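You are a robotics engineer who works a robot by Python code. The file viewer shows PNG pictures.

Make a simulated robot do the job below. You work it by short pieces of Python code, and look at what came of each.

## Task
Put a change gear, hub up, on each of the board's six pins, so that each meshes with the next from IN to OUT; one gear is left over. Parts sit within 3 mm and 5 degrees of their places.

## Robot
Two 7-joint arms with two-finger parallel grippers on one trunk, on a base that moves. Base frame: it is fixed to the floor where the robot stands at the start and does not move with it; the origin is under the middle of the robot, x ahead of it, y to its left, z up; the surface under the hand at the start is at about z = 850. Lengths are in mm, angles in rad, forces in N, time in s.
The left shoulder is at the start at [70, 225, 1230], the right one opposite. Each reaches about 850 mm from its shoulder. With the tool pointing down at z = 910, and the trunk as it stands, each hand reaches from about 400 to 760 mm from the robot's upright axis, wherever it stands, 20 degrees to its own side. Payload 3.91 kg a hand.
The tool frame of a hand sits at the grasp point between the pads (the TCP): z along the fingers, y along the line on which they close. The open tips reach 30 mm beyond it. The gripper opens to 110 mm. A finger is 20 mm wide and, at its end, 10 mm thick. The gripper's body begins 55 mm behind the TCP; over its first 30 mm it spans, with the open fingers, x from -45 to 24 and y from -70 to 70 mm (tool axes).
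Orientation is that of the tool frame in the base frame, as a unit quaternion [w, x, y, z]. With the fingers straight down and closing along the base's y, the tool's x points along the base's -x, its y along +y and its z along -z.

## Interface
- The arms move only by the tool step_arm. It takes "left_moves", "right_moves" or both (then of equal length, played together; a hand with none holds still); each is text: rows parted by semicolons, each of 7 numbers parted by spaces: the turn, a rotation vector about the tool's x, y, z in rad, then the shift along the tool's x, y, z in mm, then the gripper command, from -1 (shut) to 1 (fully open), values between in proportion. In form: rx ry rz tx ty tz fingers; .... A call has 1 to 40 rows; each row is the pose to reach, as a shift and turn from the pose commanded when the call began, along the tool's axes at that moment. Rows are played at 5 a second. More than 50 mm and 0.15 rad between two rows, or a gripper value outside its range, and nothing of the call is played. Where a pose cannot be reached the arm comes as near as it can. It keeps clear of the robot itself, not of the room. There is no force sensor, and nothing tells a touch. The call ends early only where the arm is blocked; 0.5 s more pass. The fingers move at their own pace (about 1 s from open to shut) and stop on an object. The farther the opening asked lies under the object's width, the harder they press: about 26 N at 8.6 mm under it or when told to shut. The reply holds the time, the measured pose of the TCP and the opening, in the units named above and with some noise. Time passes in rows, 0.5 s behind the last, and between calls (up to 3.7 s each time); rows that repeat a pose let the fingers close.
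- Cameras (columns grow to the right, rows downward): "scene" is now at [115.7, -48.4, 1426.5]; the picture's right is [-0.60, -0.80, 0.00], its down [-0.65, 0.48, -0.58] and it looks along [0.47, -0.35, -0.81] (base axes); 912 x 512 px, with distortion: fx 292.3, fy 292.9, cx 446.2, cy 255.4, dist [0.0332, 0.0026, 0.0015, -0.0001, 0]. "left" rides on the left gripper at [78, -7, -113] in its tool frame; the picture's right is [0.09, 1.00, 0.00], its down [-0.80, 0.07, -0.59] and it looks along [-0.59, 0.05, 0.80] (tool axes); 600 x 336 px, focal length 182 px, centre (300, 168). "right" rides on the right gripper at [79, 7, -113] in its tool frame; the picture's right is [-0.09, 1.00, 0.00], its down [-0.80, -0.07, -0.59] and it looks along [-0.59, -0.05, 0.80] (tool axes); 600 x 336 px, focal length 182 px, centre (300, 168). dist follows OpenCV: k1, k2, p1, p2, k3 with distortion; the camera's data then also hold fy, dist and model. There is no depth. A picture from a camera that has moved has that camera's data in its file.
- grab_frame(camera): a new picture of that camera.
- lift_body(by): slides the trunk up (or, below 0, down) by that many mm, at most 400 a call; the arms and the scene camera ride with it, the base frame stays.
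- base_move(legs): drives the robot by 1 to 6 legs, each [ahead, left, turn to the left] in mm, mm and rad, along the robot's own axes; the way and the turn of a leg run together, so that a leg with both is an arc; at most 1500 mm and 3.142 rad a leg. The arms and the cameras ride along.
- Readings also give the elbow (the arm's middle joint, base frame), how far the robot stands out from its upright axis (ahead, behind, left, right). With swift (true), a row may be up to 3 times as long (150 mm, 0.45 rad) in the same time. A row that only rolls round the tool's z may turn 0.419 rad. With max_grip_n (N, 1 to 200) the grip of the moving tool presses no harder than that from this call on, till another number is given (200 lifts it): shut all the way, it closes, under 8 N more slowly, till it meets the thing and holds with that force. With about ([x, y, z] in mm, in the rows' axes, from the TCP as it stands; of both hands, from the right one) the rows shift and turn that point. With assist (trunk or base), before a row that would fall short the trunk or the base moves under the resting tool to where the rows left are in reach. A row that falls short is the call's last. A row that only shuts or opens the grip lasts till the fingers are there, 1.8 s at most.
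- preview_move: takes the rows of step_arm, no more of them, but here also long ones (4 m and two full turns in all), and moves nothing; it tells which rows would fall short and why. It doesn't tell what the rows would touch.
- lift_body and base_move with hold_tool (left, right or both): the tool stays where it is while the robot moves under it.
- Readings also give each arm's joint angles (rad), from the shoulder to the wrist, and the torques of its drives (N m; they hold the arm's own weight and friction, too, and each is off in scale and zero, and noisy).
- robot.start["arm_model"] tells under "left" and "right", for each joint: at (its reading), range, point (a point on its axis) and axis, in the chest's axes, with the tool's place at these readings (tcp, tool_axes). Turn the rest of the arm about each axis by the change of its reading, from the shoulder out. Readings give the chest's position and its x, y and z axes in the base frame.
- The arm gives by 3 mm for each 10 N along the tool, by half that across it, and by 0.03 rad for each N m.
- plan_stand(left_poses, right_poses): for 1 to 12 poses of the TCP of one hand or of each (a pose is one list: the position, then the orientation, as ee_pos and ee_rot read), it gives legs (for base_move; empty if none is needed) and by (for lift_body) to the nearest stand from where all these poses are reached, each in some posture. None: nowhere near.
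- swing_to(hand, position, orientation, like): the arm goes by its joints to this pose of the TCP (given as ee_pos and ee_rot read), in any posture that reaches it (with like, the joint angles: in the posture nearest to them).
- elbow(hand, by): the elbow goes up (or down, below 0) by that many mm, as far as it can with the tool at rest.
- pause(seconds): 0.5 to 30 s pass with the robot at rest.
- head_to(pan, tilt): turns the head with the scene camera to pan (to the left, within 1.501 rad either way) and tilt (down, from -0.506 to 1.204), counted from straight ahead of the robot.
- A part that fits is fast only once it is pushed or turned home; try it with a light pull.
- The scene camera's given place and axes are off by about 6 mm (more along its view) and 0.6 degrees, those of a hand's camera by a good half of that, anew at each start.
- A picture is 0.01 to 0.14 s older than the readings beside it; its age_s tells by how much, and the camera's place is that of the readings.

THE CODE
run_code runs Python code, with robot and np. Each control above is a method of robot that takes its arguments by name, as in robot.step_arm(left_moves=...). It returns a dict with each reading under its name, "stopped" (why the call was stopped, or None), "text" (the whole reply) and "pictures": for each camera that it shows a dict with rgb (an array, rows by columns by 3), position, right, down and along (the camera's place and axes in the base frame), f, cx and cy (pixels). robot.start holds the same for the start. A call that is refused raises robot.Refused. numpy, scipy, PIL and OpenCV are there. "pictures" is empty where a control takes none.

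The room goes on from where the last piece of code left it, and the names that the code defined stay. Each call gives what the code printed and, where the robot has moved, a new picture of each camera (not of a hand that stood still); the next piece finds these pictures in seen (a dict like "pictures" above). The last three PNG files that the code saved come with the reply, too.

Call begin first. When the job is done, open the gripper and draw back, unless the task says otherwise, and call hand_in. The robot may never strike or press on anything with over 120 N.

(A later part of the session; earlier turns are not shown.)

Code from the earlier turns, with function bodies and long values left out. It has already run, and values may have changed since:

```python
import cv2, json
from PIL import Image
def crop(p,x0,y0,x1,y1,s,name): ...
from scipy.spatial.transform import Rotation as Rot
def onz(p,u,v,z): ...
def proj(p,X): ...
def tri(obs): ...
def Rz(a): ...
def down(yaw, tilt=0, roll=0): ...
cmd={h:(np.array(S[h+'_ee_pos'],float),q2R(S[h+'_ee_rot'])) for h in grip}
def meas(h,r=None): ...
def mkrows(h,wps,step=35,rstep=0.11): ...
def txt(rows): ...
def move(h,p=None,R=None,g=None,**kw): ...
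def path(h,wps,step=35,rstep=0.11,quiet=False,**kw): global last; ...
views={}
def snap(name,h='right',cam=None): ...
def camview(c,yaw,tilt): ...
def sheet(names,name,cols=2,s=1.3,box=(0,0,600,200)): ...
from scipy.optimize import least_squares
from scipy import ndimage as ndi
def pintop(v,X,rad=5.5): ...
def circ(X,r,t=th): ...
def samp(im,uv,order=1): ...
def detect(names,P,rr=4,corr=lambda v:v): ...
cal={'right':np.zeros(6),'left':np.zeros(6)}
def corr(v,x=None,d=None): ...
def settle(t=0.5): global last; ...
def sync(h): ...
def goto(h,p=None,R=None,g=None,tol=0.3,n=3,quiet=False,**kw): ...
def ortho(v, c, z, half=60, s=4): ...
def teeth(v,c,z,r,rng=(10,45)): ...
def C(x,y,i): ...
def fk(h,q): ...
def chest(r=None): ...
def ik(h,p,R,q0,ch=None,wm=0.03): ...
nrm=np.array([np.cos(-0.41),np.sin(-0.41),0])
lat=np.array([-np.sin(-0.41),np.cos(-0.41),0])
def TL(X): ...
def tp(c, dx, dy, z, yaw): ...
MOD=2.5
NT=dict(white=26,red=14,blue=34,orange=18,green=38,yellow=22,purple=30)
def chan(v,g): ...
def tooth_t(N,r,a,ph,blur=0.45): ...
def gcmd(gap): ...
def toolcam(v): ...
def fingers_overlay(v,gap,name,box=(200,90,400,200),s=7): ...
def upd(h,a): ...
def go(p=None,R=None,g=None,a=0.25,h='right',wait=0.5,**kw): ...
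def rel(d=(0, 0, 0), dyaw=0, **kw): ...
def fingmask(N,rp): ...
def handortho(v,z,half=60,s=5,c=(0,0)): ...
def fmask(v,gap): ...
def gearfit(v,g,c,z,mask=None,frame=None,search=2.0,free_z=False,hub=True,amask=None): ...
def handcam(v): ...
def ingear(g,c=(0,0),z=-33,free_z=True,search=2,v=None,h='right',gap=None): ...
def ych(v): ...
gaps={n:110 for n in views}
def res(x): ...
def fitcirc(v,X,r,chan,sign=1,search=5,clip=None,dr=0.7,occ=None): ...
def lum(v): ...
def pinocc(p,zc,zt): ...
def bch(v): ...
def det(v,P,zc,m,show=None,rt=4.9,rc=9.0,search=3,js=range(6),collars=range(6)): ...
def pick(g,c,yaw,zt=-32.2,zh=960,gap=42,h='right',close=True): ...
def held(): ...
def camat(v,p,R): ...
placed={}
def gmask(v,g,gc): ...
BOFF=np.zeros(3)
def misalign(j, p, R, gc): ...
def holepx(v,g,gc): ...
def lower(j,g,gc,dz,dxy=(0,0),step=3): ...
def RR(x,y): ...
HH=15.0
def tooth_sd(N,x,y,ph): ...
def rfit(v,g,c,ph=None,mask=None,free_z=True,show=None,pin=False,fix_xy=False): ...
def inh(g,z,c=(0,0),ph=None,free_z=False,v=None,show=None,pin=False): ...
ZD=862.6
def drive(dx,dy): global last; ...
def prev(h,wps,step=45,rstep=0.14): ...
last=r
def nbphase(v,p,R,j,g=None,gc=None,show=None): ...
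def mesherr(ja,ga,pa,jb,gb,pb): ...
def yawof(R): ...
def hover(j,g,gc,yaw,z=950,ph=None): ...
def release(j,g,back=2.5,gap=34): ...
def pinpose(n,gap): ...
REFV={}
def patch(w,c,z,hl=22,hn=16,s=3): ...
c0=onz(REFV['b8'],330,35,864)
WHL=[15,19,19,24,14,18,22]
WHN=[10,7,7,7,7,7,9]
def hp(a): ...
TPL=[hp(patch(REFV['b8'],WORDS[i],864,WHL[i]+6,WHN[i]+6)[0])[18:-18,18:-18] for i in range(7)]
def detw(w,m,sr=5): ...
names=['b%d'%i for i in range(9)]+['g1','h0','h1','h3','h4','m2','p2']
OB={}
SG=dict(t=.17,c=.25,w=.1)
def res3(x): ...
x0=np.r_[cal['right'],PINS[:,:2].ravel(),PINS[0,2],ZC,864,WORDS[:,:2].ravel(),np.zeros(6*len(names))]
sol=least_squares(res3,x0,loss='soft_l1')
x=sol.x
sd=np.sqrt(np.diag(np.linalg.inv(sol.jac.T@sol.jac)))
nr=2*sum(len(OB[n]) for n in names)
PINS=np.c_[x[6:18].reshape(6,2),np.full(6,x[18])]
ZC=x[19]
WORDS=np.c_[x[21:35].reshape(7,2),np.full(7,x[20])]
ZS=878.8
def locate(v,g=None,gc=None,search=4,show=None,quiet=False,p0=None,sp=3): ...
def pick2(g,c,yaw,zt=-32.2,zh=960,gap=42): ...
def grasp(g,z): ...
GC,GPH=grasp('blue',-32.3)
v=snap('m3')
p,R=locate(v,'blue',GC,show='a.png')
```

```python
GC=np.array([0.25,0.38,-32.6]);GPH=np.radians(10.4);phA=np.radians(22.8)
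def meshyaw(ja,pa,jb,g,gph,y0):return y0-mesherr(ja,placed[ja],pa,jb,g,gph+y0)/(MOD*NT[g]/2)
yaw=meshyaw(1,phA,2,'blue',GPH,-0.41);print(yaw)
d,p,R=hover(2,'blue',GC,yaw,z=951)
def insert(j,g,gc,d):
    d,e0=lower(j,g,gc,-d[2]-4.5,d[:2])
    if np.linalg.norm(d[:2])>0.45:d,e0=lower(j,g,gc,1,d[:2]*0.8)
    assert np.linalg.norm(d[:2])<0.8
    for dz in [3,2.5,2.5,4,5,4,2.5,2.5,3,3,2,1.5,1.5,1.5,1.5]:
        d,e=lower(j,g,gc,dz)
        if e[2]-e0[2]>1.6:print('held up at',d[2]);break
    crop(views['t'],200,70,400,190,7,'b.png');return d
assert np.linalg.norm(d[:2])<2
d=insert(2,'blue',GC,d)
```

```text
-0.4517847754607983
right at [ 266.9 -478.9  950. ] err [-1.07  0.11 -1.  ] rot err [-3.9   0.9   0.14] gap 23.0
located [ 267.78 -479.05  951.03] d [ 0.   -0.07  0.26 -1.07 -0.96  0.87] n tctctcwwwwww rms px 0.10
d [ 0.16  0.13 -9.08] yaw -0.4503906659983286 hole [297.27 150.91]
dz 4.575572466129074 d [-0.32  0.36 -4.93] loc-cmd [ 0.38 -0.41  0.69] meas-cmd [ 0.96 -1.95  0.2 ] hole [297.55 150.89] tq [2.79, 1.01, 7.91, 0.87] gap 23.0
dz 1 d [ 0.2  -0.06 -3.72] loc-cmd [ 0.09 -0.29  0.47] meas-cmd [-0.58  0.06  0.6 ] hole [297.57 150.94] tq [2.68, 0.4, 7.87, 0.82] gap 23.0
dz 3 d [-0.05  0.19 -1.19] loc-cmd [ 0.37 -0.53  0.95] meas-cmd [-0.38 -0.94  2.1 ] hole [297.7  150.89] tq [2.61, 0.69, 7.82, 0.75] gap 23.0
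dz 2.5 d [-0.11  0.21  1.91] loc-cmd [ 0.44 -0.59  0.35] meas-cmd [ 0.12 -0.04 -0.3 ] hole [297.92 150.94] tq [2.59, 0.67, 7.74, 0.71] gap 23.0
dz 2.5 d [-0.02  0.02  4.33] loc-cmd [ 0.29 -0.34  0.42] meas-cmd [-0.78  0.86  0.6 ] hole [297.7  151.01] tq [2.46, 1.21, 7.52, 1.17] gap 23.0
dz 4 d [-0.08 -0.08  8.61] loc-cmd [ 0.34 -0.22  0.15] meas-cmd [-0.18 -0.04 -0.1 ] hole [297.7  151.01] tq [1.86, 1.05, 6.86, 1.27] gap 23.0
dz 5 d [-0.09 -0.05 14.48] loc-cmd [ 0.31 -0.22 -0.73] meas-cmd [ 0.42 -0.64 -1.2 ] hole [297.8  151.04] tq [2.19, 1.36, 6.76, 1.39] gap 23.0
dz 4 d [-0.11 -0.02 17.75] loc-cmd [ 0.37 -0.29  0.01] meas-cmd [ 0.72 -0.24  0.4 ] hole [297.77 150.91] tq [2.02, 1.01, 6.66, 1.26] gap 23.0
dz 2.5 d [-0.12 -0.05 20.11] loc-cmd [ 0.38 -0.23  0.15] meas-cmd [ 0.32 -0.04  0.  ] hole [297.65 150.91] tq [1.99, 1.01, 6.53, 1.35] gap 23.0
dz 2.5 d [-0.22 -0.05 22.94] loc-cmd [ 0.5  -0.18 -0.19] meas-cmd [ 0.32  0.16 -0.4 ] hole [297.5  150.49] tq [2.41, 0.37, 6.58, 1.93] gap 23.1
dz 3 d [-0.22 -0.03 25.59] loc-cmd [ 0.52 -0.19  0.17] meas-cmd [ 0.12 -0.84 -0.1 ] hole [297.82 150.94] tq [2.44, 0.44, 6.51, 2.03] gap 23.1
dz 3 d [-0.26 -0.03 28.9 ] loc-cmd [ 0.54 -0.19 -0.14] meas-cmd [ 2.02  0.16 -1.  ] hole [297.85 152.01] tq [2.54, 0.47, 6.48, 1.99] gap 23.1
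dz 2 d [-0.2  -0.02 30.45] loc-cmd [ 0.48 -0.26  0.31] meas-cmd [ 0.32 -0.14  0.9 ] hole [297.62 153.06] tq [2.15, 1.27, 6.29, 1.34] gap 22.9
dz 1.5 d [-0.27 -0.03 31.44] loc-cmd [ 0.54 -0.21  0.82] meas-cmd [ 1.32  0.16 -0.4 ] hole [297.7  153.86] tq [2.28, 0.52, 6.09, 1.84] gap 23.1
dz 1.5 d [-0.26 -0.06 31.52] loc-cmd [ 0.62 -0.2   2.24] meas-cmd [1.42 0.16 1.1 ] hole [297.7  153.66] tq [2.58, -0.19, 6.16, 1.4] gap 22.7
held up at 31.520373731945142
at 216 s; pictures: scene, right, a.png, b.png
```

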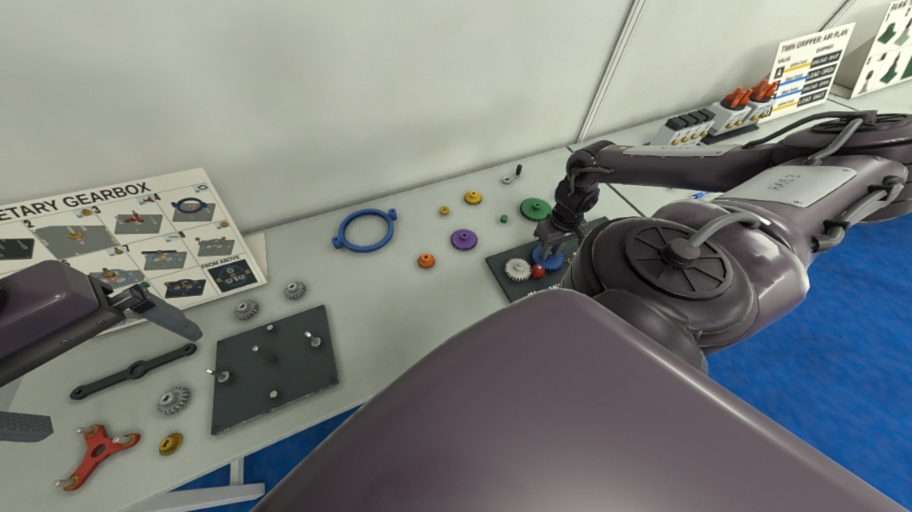

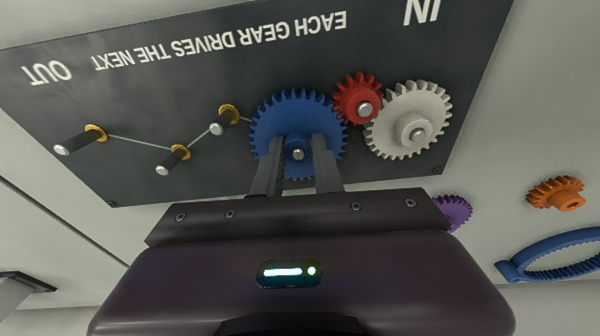

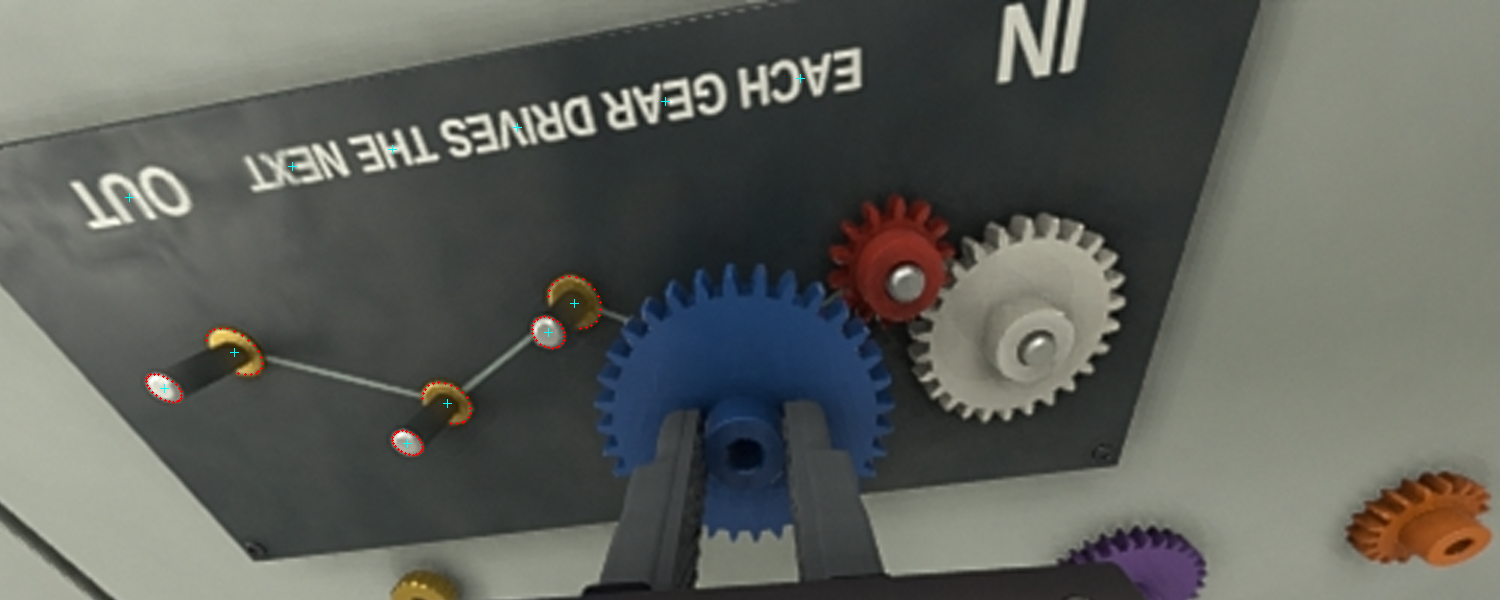

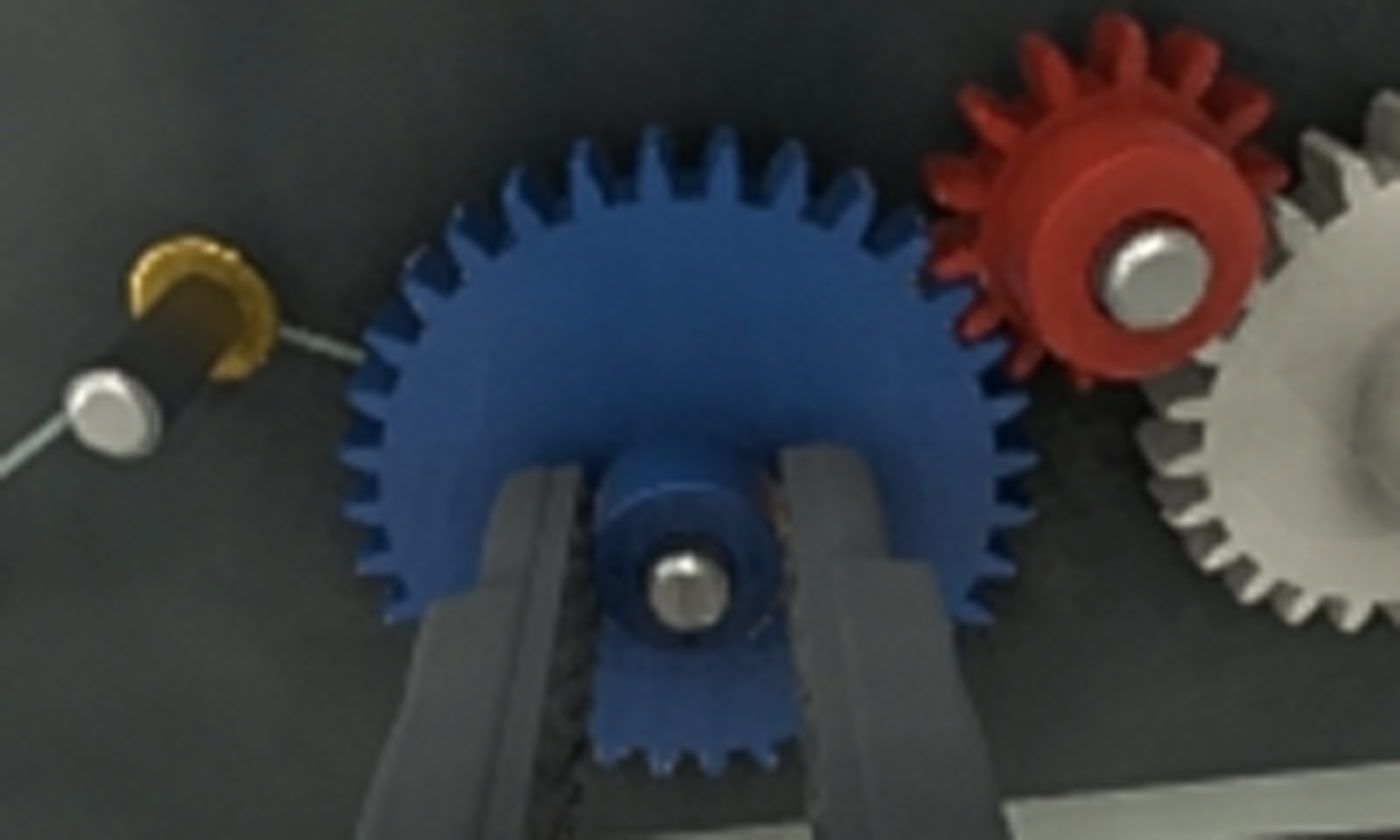

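```python
release(2,'blue',back=1.8)
go([PINS[2,0]+35,PINS[2,1]-15,965],down(-0.41),gcmd(80))
v=snap('p3');p,R=locate(v)
PH={}
for j in placed:PH[j]=nbphase(v,p,R,j)[1]
print([mesherr(j,placed[j],PH[j],j+1,placed[j+1],PH[j+1]) for j in range(len(placed)-1)])
Image.fromarray(ortho(camat(v,p,R),(PINS[0]+PINS[2])/2,ZS,100,5)).save('c.png')
pick2('orange',[503,-244],0.0)
```

```text
right at [ 269.4 -478.1  909.3] err [ 1.72  0.46 -0.7 ] rot err [ 0.97 -0.22  1.56] gap 34.0
right at [ 267.8 -478.7  946.9] err [ 0.12 -0.14 -0.1 ] rot err [ 0.97 -0.22  1.56] gap 34.0
right at [ 304.  -493.2  964.6] err [ 0.63  0.57 -0.4 ] rot err [-5.87  1.22 -2.83] gap 79.6
located [ 303.07 -493.54  964.31] d [-0.08  0.29 -0.71 -0.72 -0.5  -1.81] n tctctc rms px 0.09
white on pin 1 offset [-0.13  0.13] phase 6.95 rms 7.8
red on pin 2 offset [-0.18 -0.02] phase 22.75 rms 10.6
blue on pin 3 offset [-0.18  0.13] phase 5.74 rms 3.9
[np.float64(-0.07006338842966908), np.float64(0.01876429120802836)]
every row is in reach
right at [ 503.1 -245.   961.5] err [ 0.1 -1.   1.5] rot err [ 2. -2. -2.] gap 41.7
right at [ 502.5 -243.8  921.7] err [-0.5  0.2  1.7] rot err [ 2.  0. -2.] gap 41.7
orange hand frame [ -0.5   -0.36 -57.9 ] phase 3.82 rms 4.0 hole [-0.94 -0.41] px [297.   136.61]
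orange hand frame [  1.7   -0.62 -62.63] phase 3.83 rms 3.6 hole [-0.91 -0.41] px [297.   136.64]
right at [ 501.8 -243.1  904.9] err [-0.63  1.25  2.3 ] rot err [-0.5 -1.5  0.5] gap 41.7
orange hand frame [  0.2   -0.34 -40.  ] phase 3.88 rms 4.2 hole [-0.21 -0.09] px [297.27 146.69]
orange hand frame [  2.95  -0.64 -45.11] phase 3.91 rms 3.8 hole [-0.23 -0.08] px [297.28 146.66]
right at [ 502.5 -243.8  897. ] err [-0.13  0.89  2.2 ] rot err [ 1.5  0.5 -1.5] gap 41.7
orange hand frame [  0.25   0.96 -32.2 ] phase 3.80 rms 4.4 hole [-0.01  0.93] px [298.44 151.45]
orange hand frame [  3.16   0.67 -37.35] phase 3.71 rms 3.9 hole [-0.03  0.92] px [298.43 151.44]
(array([ -4.81,   1.32, -26.42]), np.float64(0.06322082681654981), np.float64(0.6180841092729092))
at 231 s; pictures: scene, right, c.png, a.png, b.png
```

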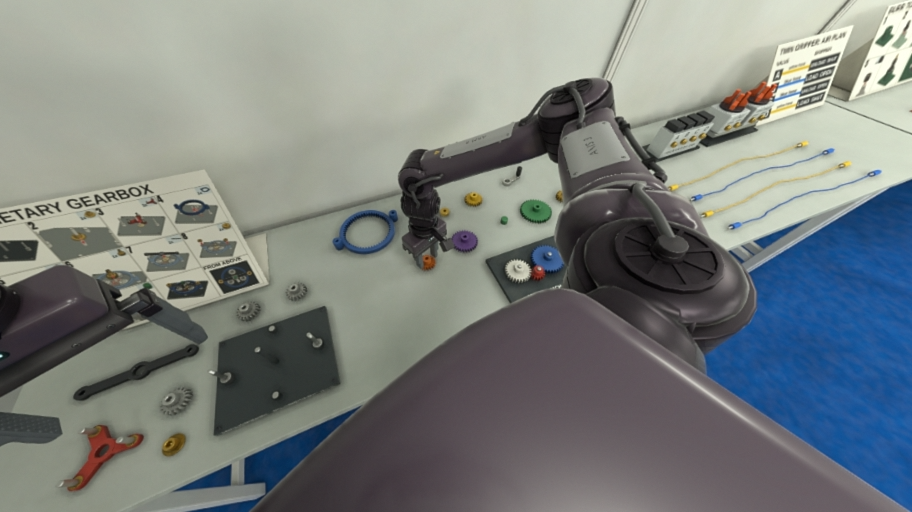

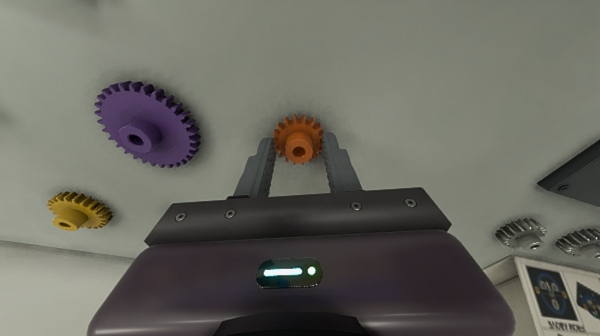

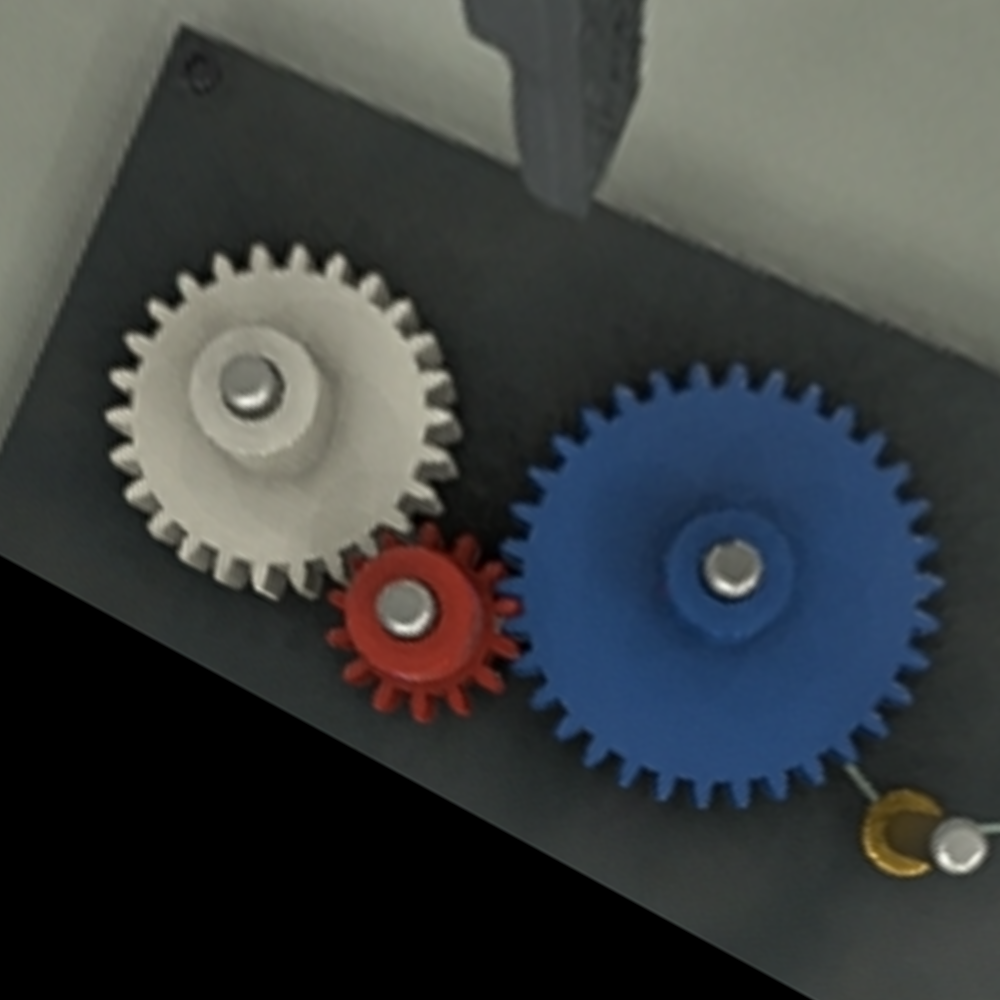

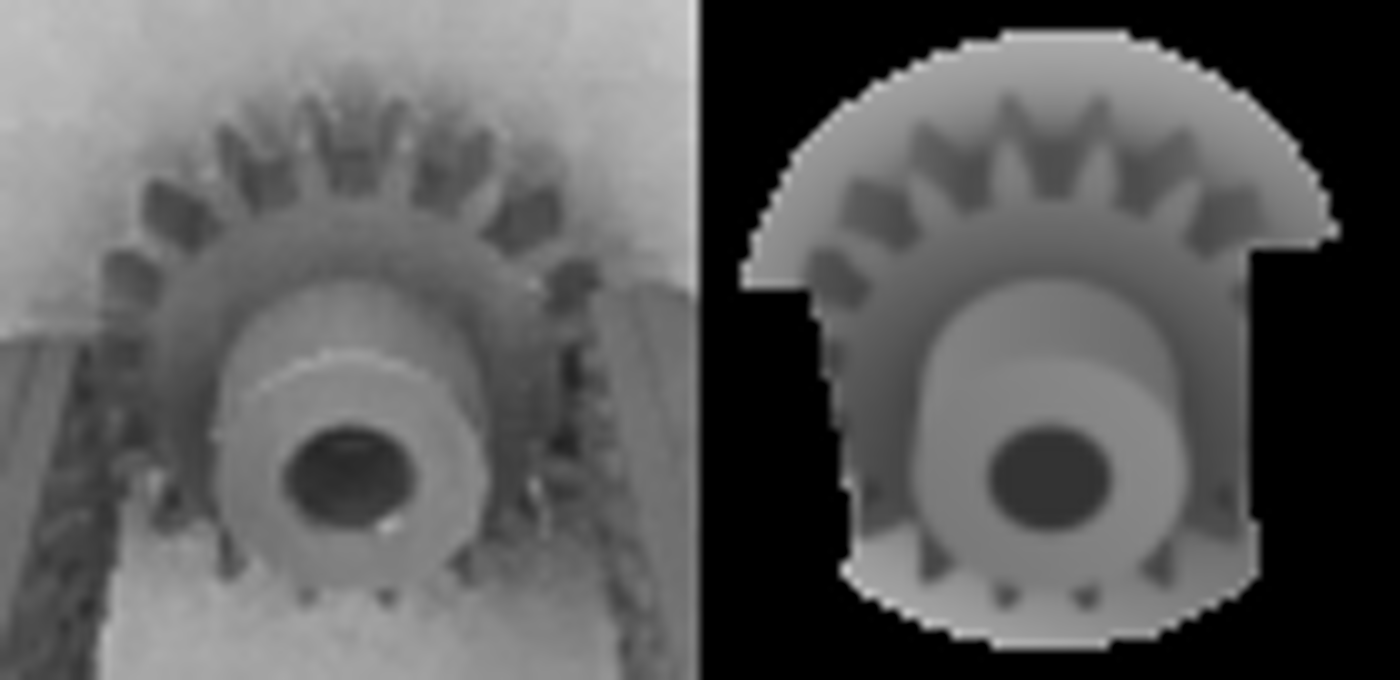

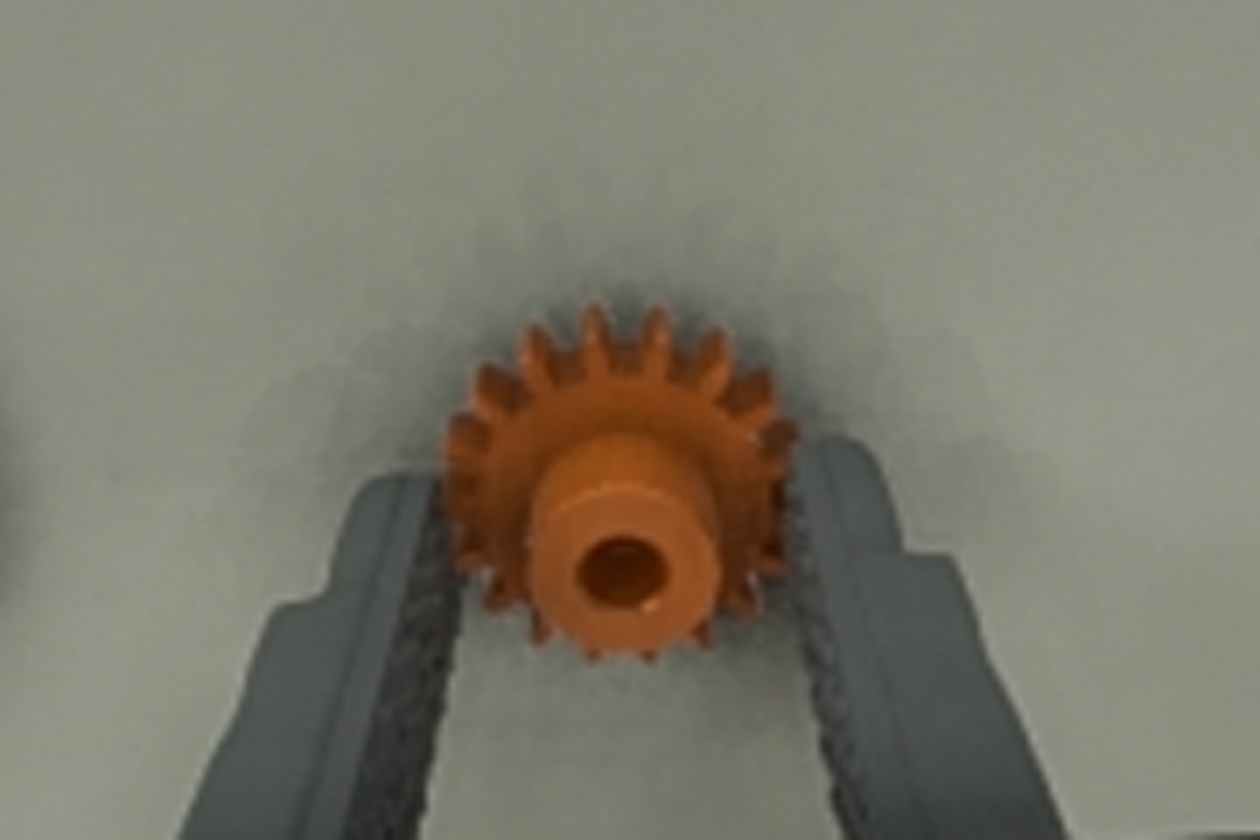

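```python
rel([0,0.5,-1]);inh('orange',-32.3)
GC,GPH=grasp('orange',-32.3)
go([390,-400,956],down(-0.2),step=10);assert held()
go([PINS[3,0]+45,PINS[3,1]-18,956],down(-0.41),step=10,rstep=0.07);assert held()
v=snap('m4');p,R=locate(v,'orange',GC,show='a.png')
cA,phA=nbphase(v,p,R,2,'orange',GC);print(holepx(v,'orange',GC));inh('orange',-32.3,v=v,ph=GPH,show='b.png')
```

```text
right at [ 503.9 -242.9  895.3] err [1.27 1.29 1.5 ] rot err [-0.5 -1.5 -1.5] gap 41.7
orange hand frame [  0.87  -0.47 -32.3 ] phase 3.84 rms 4.1 hole [ 0.63 -0.4 ] px [296.94 152.16]
right at [ 504.1 -243.   895.4] err [1.47 1.19 1.6 ] rot err [3.5 2.5 0.5] gap 22.9
orange hand frame [  1.17   0.38 -32.3 ] phase 3.94 rms 4.3 hole [0.7  0.36] px [297.84 152.16]
orange hand frame [  2.98   0.17 -35.6 ] phase 3.87 rms 4.1 hole [0.67 0.34] px [297.82 152.14]
right at [ 503.2 -243.9  902.5] err [0.57 0.29 0.7 ] rot err [3.5 0.5 0.5] gap 22.9
orange hand frame [  1.12   0.37 -32.3 ] phase 4.03 rms 4.1 hole [0.7 0.4] px [297.89 152.16]
orange hand frame [  3.14   0.13 -35.81] phase 3.94 rms 3.9 hole [0.67 0.38] px [297.87 152.14]
right at [ 502.  -243.1  956.6] err [-0.63  1.09  0.6 ] rot err [3.5 0.5 0.5] gap 22.9
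orange hand frame [  1.38   0.39 -32.3 ] phase 3.74 rms 4.5 hole [0.73 0.4 ] px [297.89 152.19]
right at [ 391.5 -400.4  955.9] err [ 1.5 -0.4 -0.1] rot err [2.39 3.78 5.64] gap 22.9
right at [ 262.  -539.   956.9] err [-0.8  -1.43  0.9 ] rot err [ 1.14 -4.33  3.05] gap 22.9
located [ 262.64 -538.1   955.96] d [-0.08 -0.15 -0.16  0.1   0.07  2.38] n tctctcw rms px 0.22
blue on pin 3 offset [-0.11  0.06] phase 5.71 rms 3.8
[297.8  152.53]
orange hand frame [  1.09   0.3  -32.3 ] phase 4.00 rms 5.9 hole [0.88 0.42] px [297.94 152.34]
at 248 s; pictures: scene, right, a.png, b.png
```

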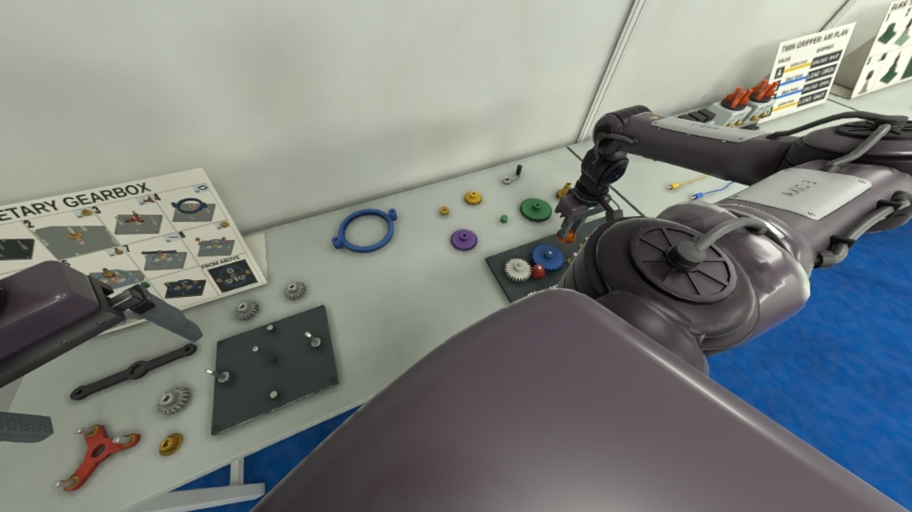

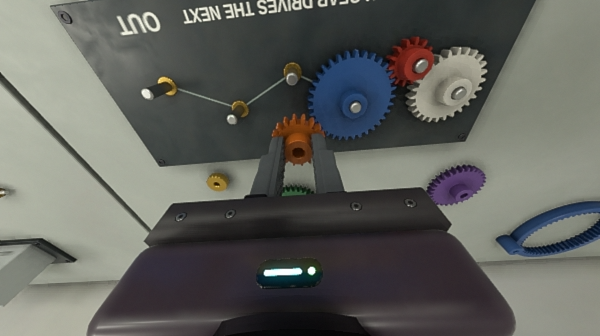

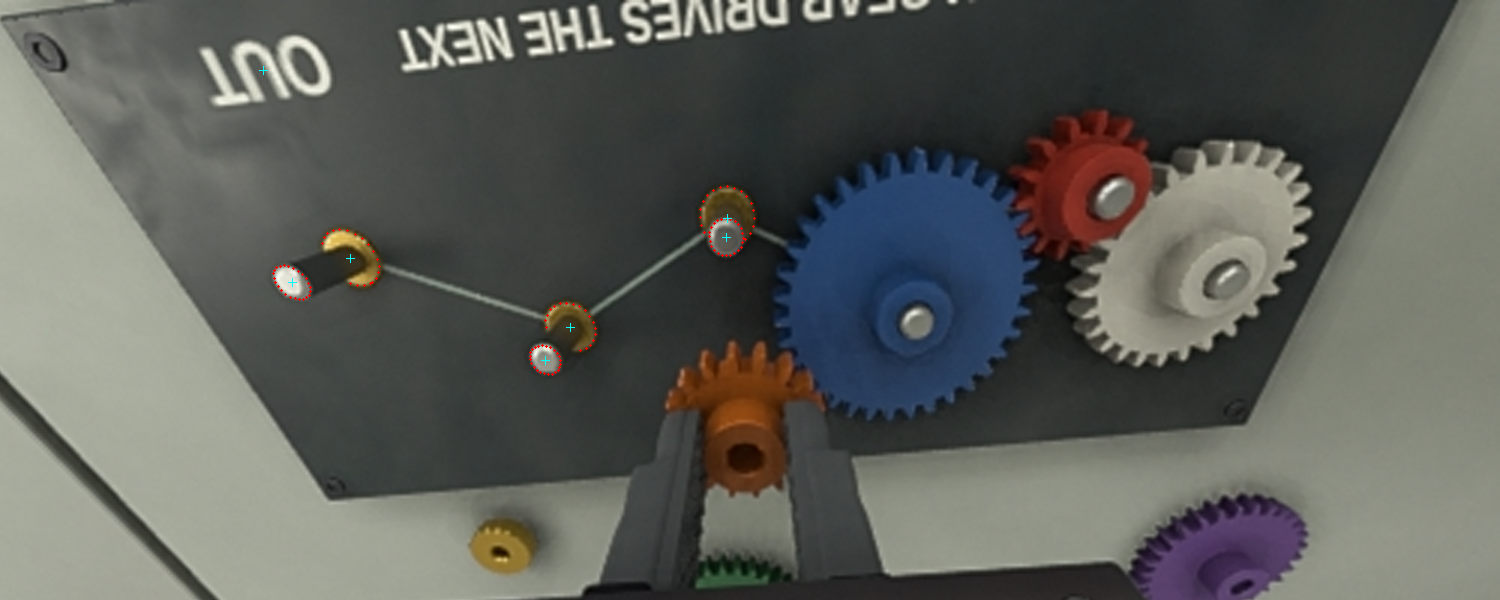

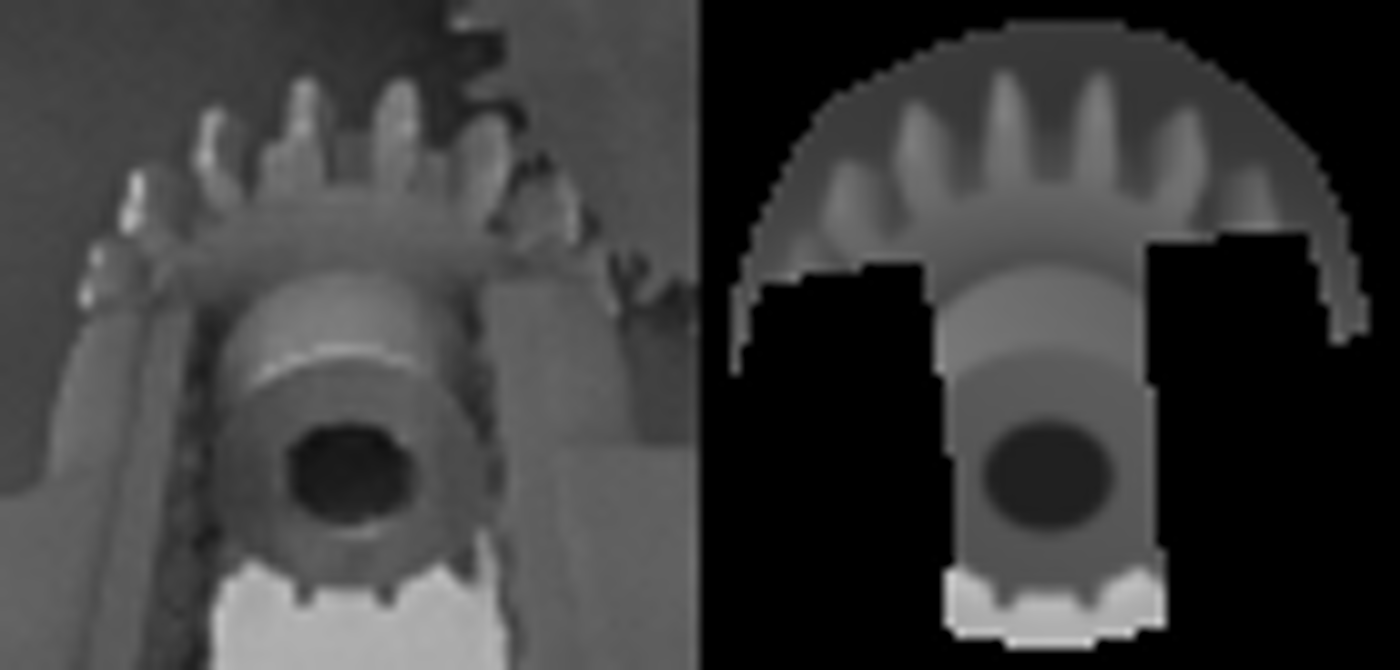

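```python
GC=np.array([1.0,0.38,-32.2]);GPH=np.radians(3.95);phA=np.radians(5.72)
yaw=meshyaw(2,phA,3,'orange',GPH,-0.2);print(yaw)
d,p,R=hover(3,'orange',GC,yaw,z=951)
assert np.linalg.norm(d[:2])<2
d=insert(3,'orange',GC,d)
```

```text
-0.21638509843452086
right at [ 217.8 -518.5  951.8] err [1.06 1.22 0.8 ] rot err [ 2.2   1.77 -2.06] gap 22.9
located [ 216.9  -518.63  950.95] d [-0.16  0.84 -0.22  0.77 -1.42 -0.91] n tctcwwwwwww rms px 0.07
d [-0.2  -1.15 -9.4 ] yaw -0.21780897974310043 hole [298.15 152.29]
dz 4.8977354794608345 d [ 0.18  0.26 -4.39] loc-cmd [-0.3   0.6  -0.34] meas-cmd [-0.15  0.61  0.12] hole [298.   152.27] tq [0.73, 0.81, 7.57, 0.14] gap 22.9
dz 3 d [ 0.13  0.16 -1.26] loc-cmd [-0.23  0.66 -0.46] meas-cmd [-0.75  0.31 -0.08] hole [297.7  152.27] tq [0.58, 0.96, 7.61, 0.13] gap 22.9
dz 2.5 d [-0.36  0.67  1.22] loc-cmd [ 0.25  0.15 -0.45] meas-cmd [0.95 1.11 0.12] hole [297.68 152.27] tq [0.56, 0.85, 7.63, 0.08] gap 22.9
dz 2.5 d [-0.02  0.16  3.19] loc-cmd [-0.12  0.64  0.09] meas-cmd [ 0.75  1.01 -0.28] hole [297.78 152.22] tq [0.43, 1.07, 8.2, 0.24] gap 22.9
dz 4 d [-0.09  0.14  7.  ] loc-cmd [-0.05  0.67  0.27] meas-cmd [ 0.05  0.01 -0.18] hole [297.98 152.22] tq [0.93, 0.62, 8.09, 0.16] gap 22.9
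dz 5 d [-0.23  0.21 13.04] loc-cmd [ 0.06  0.71 -0.77] meas-cmd [-0.05  0.11 -0.58] hole [298.   152.29] tq [1.09, 0.87, 8.1, 0.34] gap 22.9
dz 4 d [-0.24  0.2  16.92] loc-cmd [ 0.08  0.73 -0.64] meas-cmd [-0.15  0.41  1.12] hole [298.   152.27] tq [0.92, 0.49, 7.79, 0.14] gap 22.9
dz 2.5 d [-0.25  0.2  19.58] loc-cmd [ 0.09  0.73 -0.8 ] meas-cmd [-0.05  0.81 -1.38] hole [298.   152.24] tq [1.12, 0.93, 7.84, 0.16] gap 22.9
dz 2.5 d [-0.27  0.21 21.66] loc-cmd [ 0.12  0.7  -0.38] meas-cmd [ 0.15  0.91 -0.28] hole [298.03 152.12] tq [1.21, 0.89, 7.95, 0.2] gap 22.9
dz 3 d [-0.23  0.26 24.89] loc-cmd [ 0.02  0.66 -0.61] meas-cmd [0.15 0.71 0.02] hole [298.03 151.99] tq [1.07, 0.65, 7.92, 0.09] gap 22.9
dz 3 d [-0.26  0.24 27.47] loc-cmd [ 0.1   0.67 -0.19] meas-cmd [0.45 1.51 1.02] hole [298.03 152.29] tq [1.09, 0.66, 7.67, 0.1] gap 22.9
dz 2 d [-0.25  0.28 29.41] loc-cmd [-0.    0.65 -0.14] meas-cmd [-1.55  0.81 -0.28] hole [297.9  152.87] tq [1.28, 0.69, 7.73, 0.07] gap 22.9
dz 1.5 d [-0.26  0.27 31.16] loc-cmd [ 0.09  0.63 -0.39] meas-cmd [-0.25  0.41 -1.18] hole [298.   153.84] tq [1.24, 0.63, 7.76, 0.15] gap 22.9
dz 1.5 d [-0.29  0.27 31.6 ] loc-cmd [0.13 0.65 0.67] meas-cmd [-0.15  0.41 -0.18] hole [298.03 153.87] tq [0.99, 0.39, 6.99, 0.07] gap 22.9
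dz 1.5 d [-0.29  0.28 31.58] loc-cmd [0.07 0.63 2.2 ] meas-cmd [-0.25  0.41  1.32] hole [297.98 153.89] tq [0.35, 0.68, 5.7, -0.4] gap 22.9
held up at 31.579621027691815
at 268 s; pictures: scene, right, a.png, b.png
```

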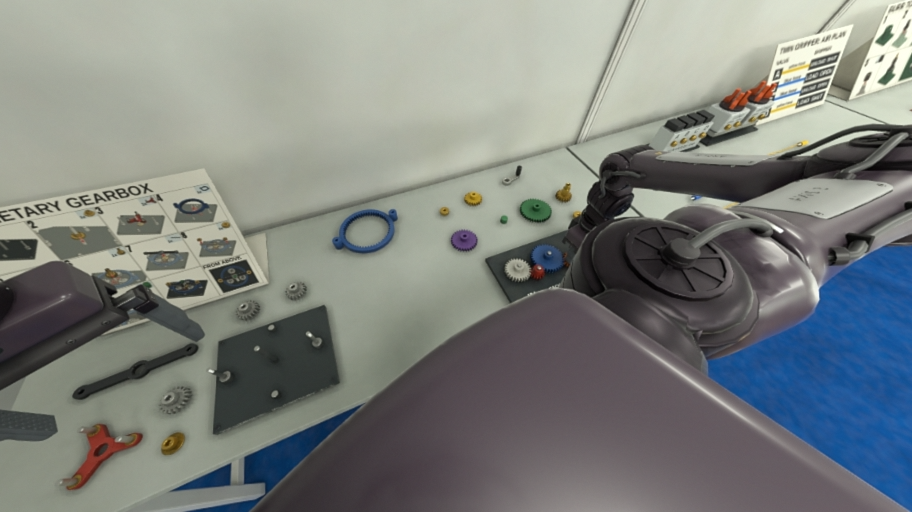

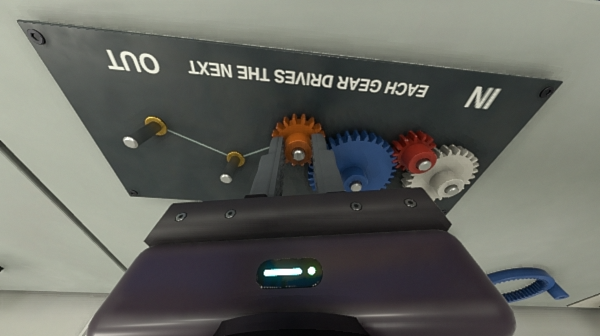

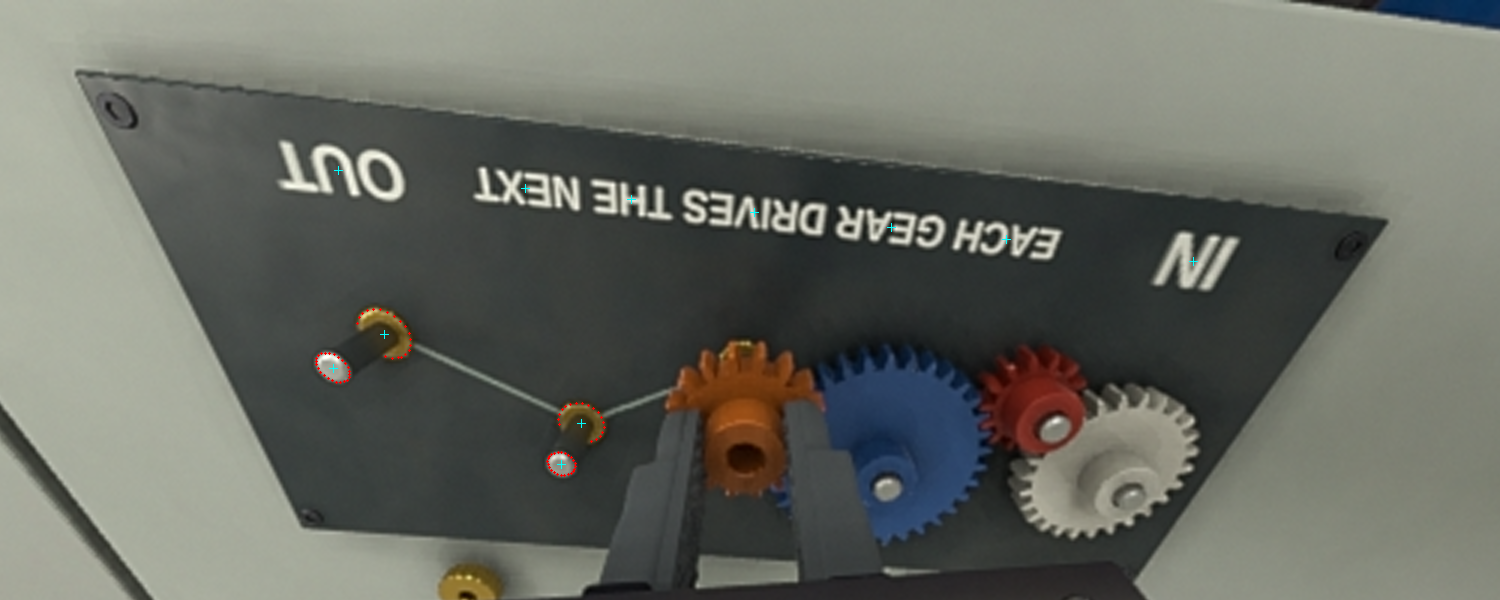

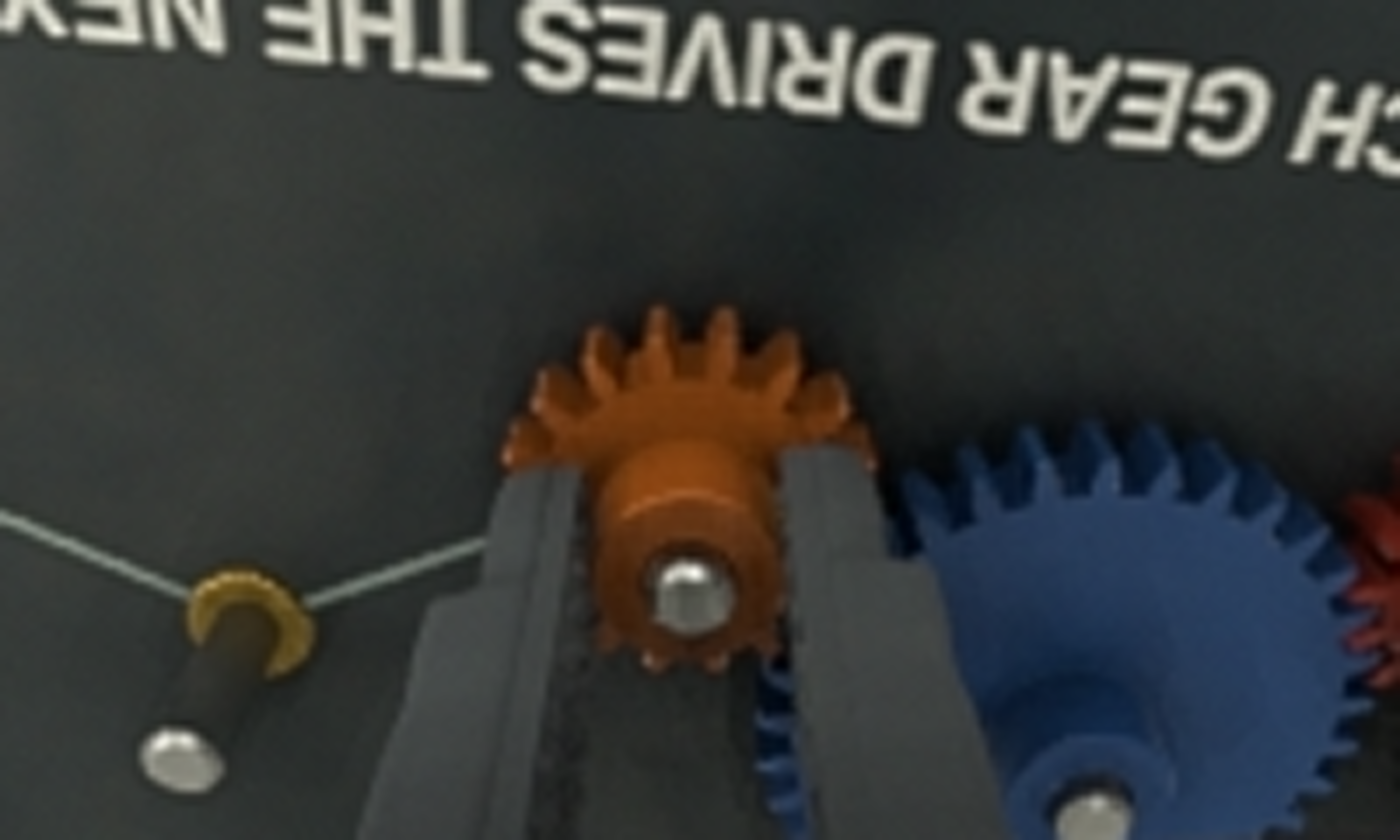

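```python
release(3,'orange',back=2.3)
go([230,-470,985],down(-0.41),gcmd(80))
drive(28,-110)
go([PINS[3,0]+45,PINS[3,1]-20,965],down(-0.41))
v=snap('p4');p,R=locate(v,search=7,sp=5)
for j in placed:PH[j]=nbphase(v,p,R,j)[1]
print([mesherr(j,placed[j],PH[j],j+1,placed[j+1],PH[j+1]) for j in range(len(placed)-1)])
Image.fromarray(ortho(camat(v,p,R),(PINS[1]+PINS[3])/2,ZS,100,5)).save('c.png')
W={n:corr(views[n]) for n in ['b6','h0']}
print('stem top',tri([(W['b6'],(905-780)/1.3,(723-520)/1.3),(W['h0'],18/2.5,436/2.5)]))
```

```text
right at [ 216.3 -521.3  908.9] err [-0.55 -0.69 -1.18] rot err [ 1.44 -0.66 -1.54] gap 33.8
right at [ 215.7 -520.1  946. ] err [-1.15  0.51 -1.08] rot err [ 1.44 -0.66 -1.54] gap 33.8
right at [ 228.2 -471.   983.6] err [-1.8 -1.  -1.4] rot err [-2.37 -1.55 -0.87] gap 80.4
base [ 64.5  -13.3    0.01] None
[ 258.42 -581.68  984.7 ] [256.4, -583.1, 983.6] 80.4
right at [ 261.  -540.4  964. ] err [-1.8  -0.83 -1.  ] rot err [-2.37 -1.55 -0.87] gap 80.4
located [ 261.62 -540.27  964.54] d [-0.8  -0.49 -0.26  0.27  0.34  0.26] n tctcww rms px 0.12
white on pin 1 offset [0.67 0.58] phase 6.80 rms 11.3
red on pin 2 offset [0.23 0.21] phase 22.71 rms 9.8
blue on pin 3 offset [0.45 0.36] phase 5.70 rms 6.4
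orange on pin 4 offset [ 0.25 -0.16] phase 11.03 rms 5.8
[np.float64(-0.16362681480945707), np.float64(-0.024522205542454323), np.float64(-0.22329548396432752)]
stem top [ 372.09 -739.22  905.89]
at 279 s; pictures: scene, right, left, c.png
```

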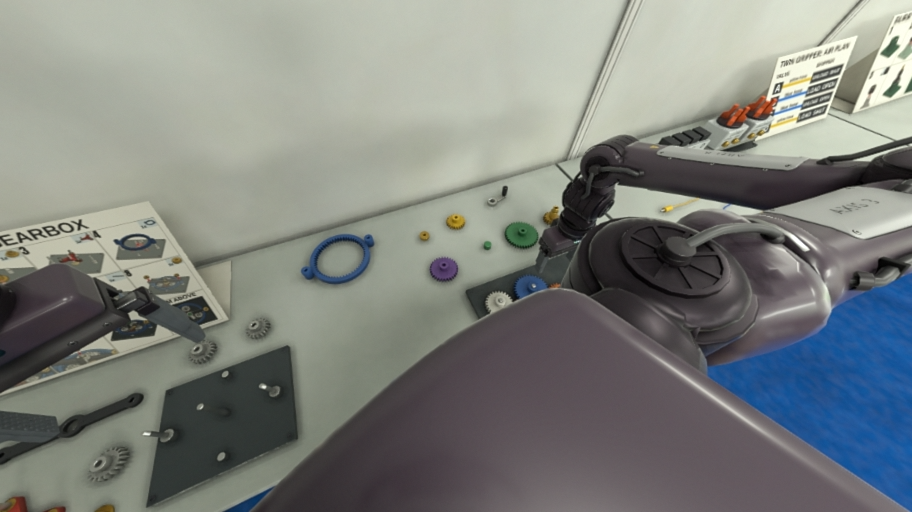

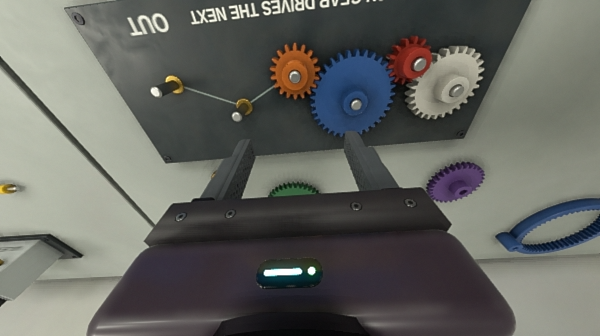

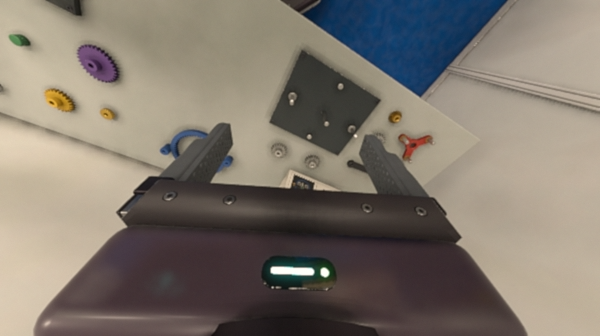

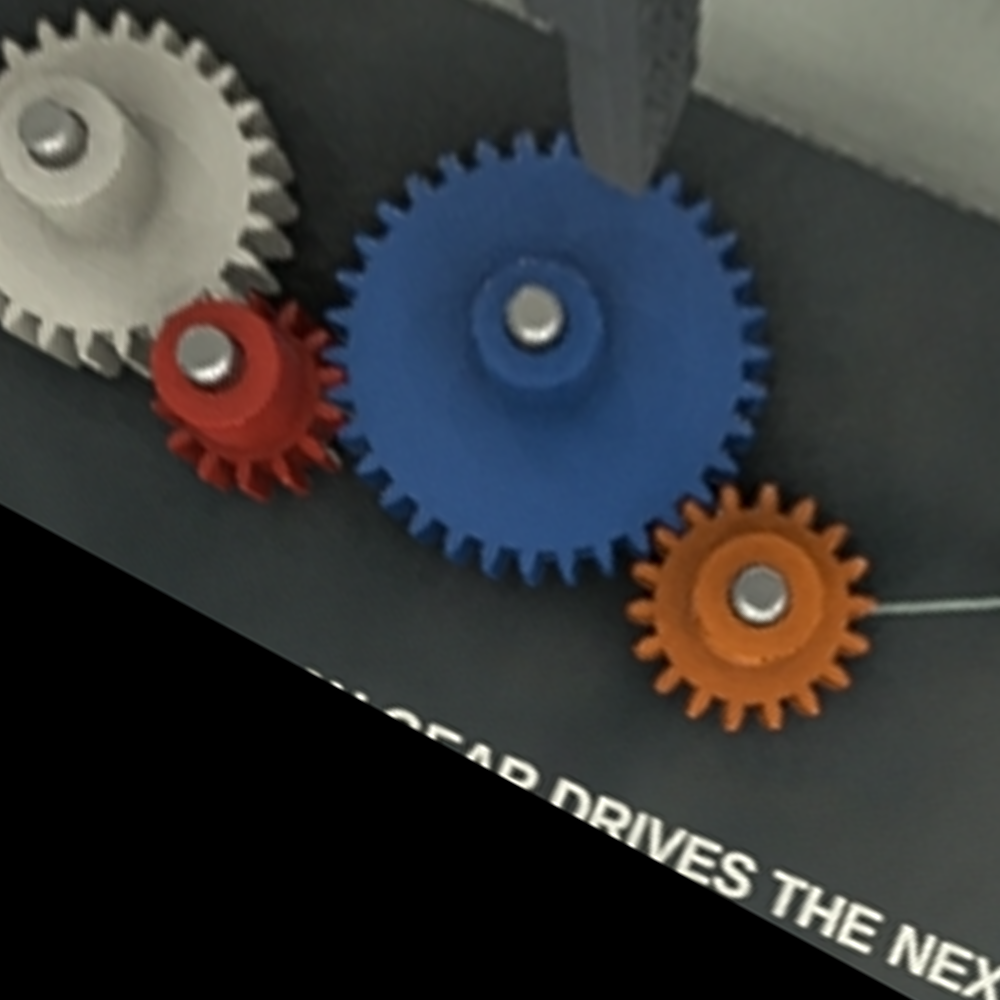

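```python
pick2('green',[400,-624],-0.41)
```

```text
every row is in reach
right at [ 398.6 -624.7  959. ] err [-1.4 -0.7 -1. ] rot err [ 0.    0.   -0.87] gap 42.2
right at [ 397.8 -625.2  919.2] err [-2.2 -1.2 -0.8] rot err [ 0.    0.   -0.87] gap 42.2
green hand frame [  3.18   2.29 -57.27] phase 7.37 rms 3.1 hole [2.82 2.21] px [300.09 140.21]
green hand frame [  3.33   2.26 -57.79] phase 7.35 rms 3.1 hole [2.82 2.2 ] px [300.09 140.22]
right at [ 403.3 -624.3  903.9] err [-0.01 -0.81  1.3 ] rot err [-1.96  0.41 -0.65] gap 42.2
green hand frame [ -0.31  -0.27 -40.  ] phase 7.28 rms 3.3 hole [-0.74 -0.15] px [297.15 146.16]
green hand frame [ -0.1   -0.32 -40.64] phase 7.26 rms 3.2 hole [-0.73 -0.16] px [297.14 146.18]
right at [ 401.4 -622.4  895.6] err [-1.52  1.21  0.8 ] rot err [-1.55  2.37 -0.65] gap 42.2
green hand frame [  0.27  -0.72 -32.2 ] phase 7.31 rms 3.8 hole [-0.32 -0.79] px [296.36 151.3 ]
green hand frame [  0.74  -0.84 -33.48] phase 7.26 rms 3.7 hole [-0.33 -0.79] px [296.36 151.29]
(array([ -0.74,  -0.87, -32.39]), np.float64(0.12355381048950537), np.float64(0.7946448335101299))
at 286 s; pictures: scene, right, a.png, b.png
```

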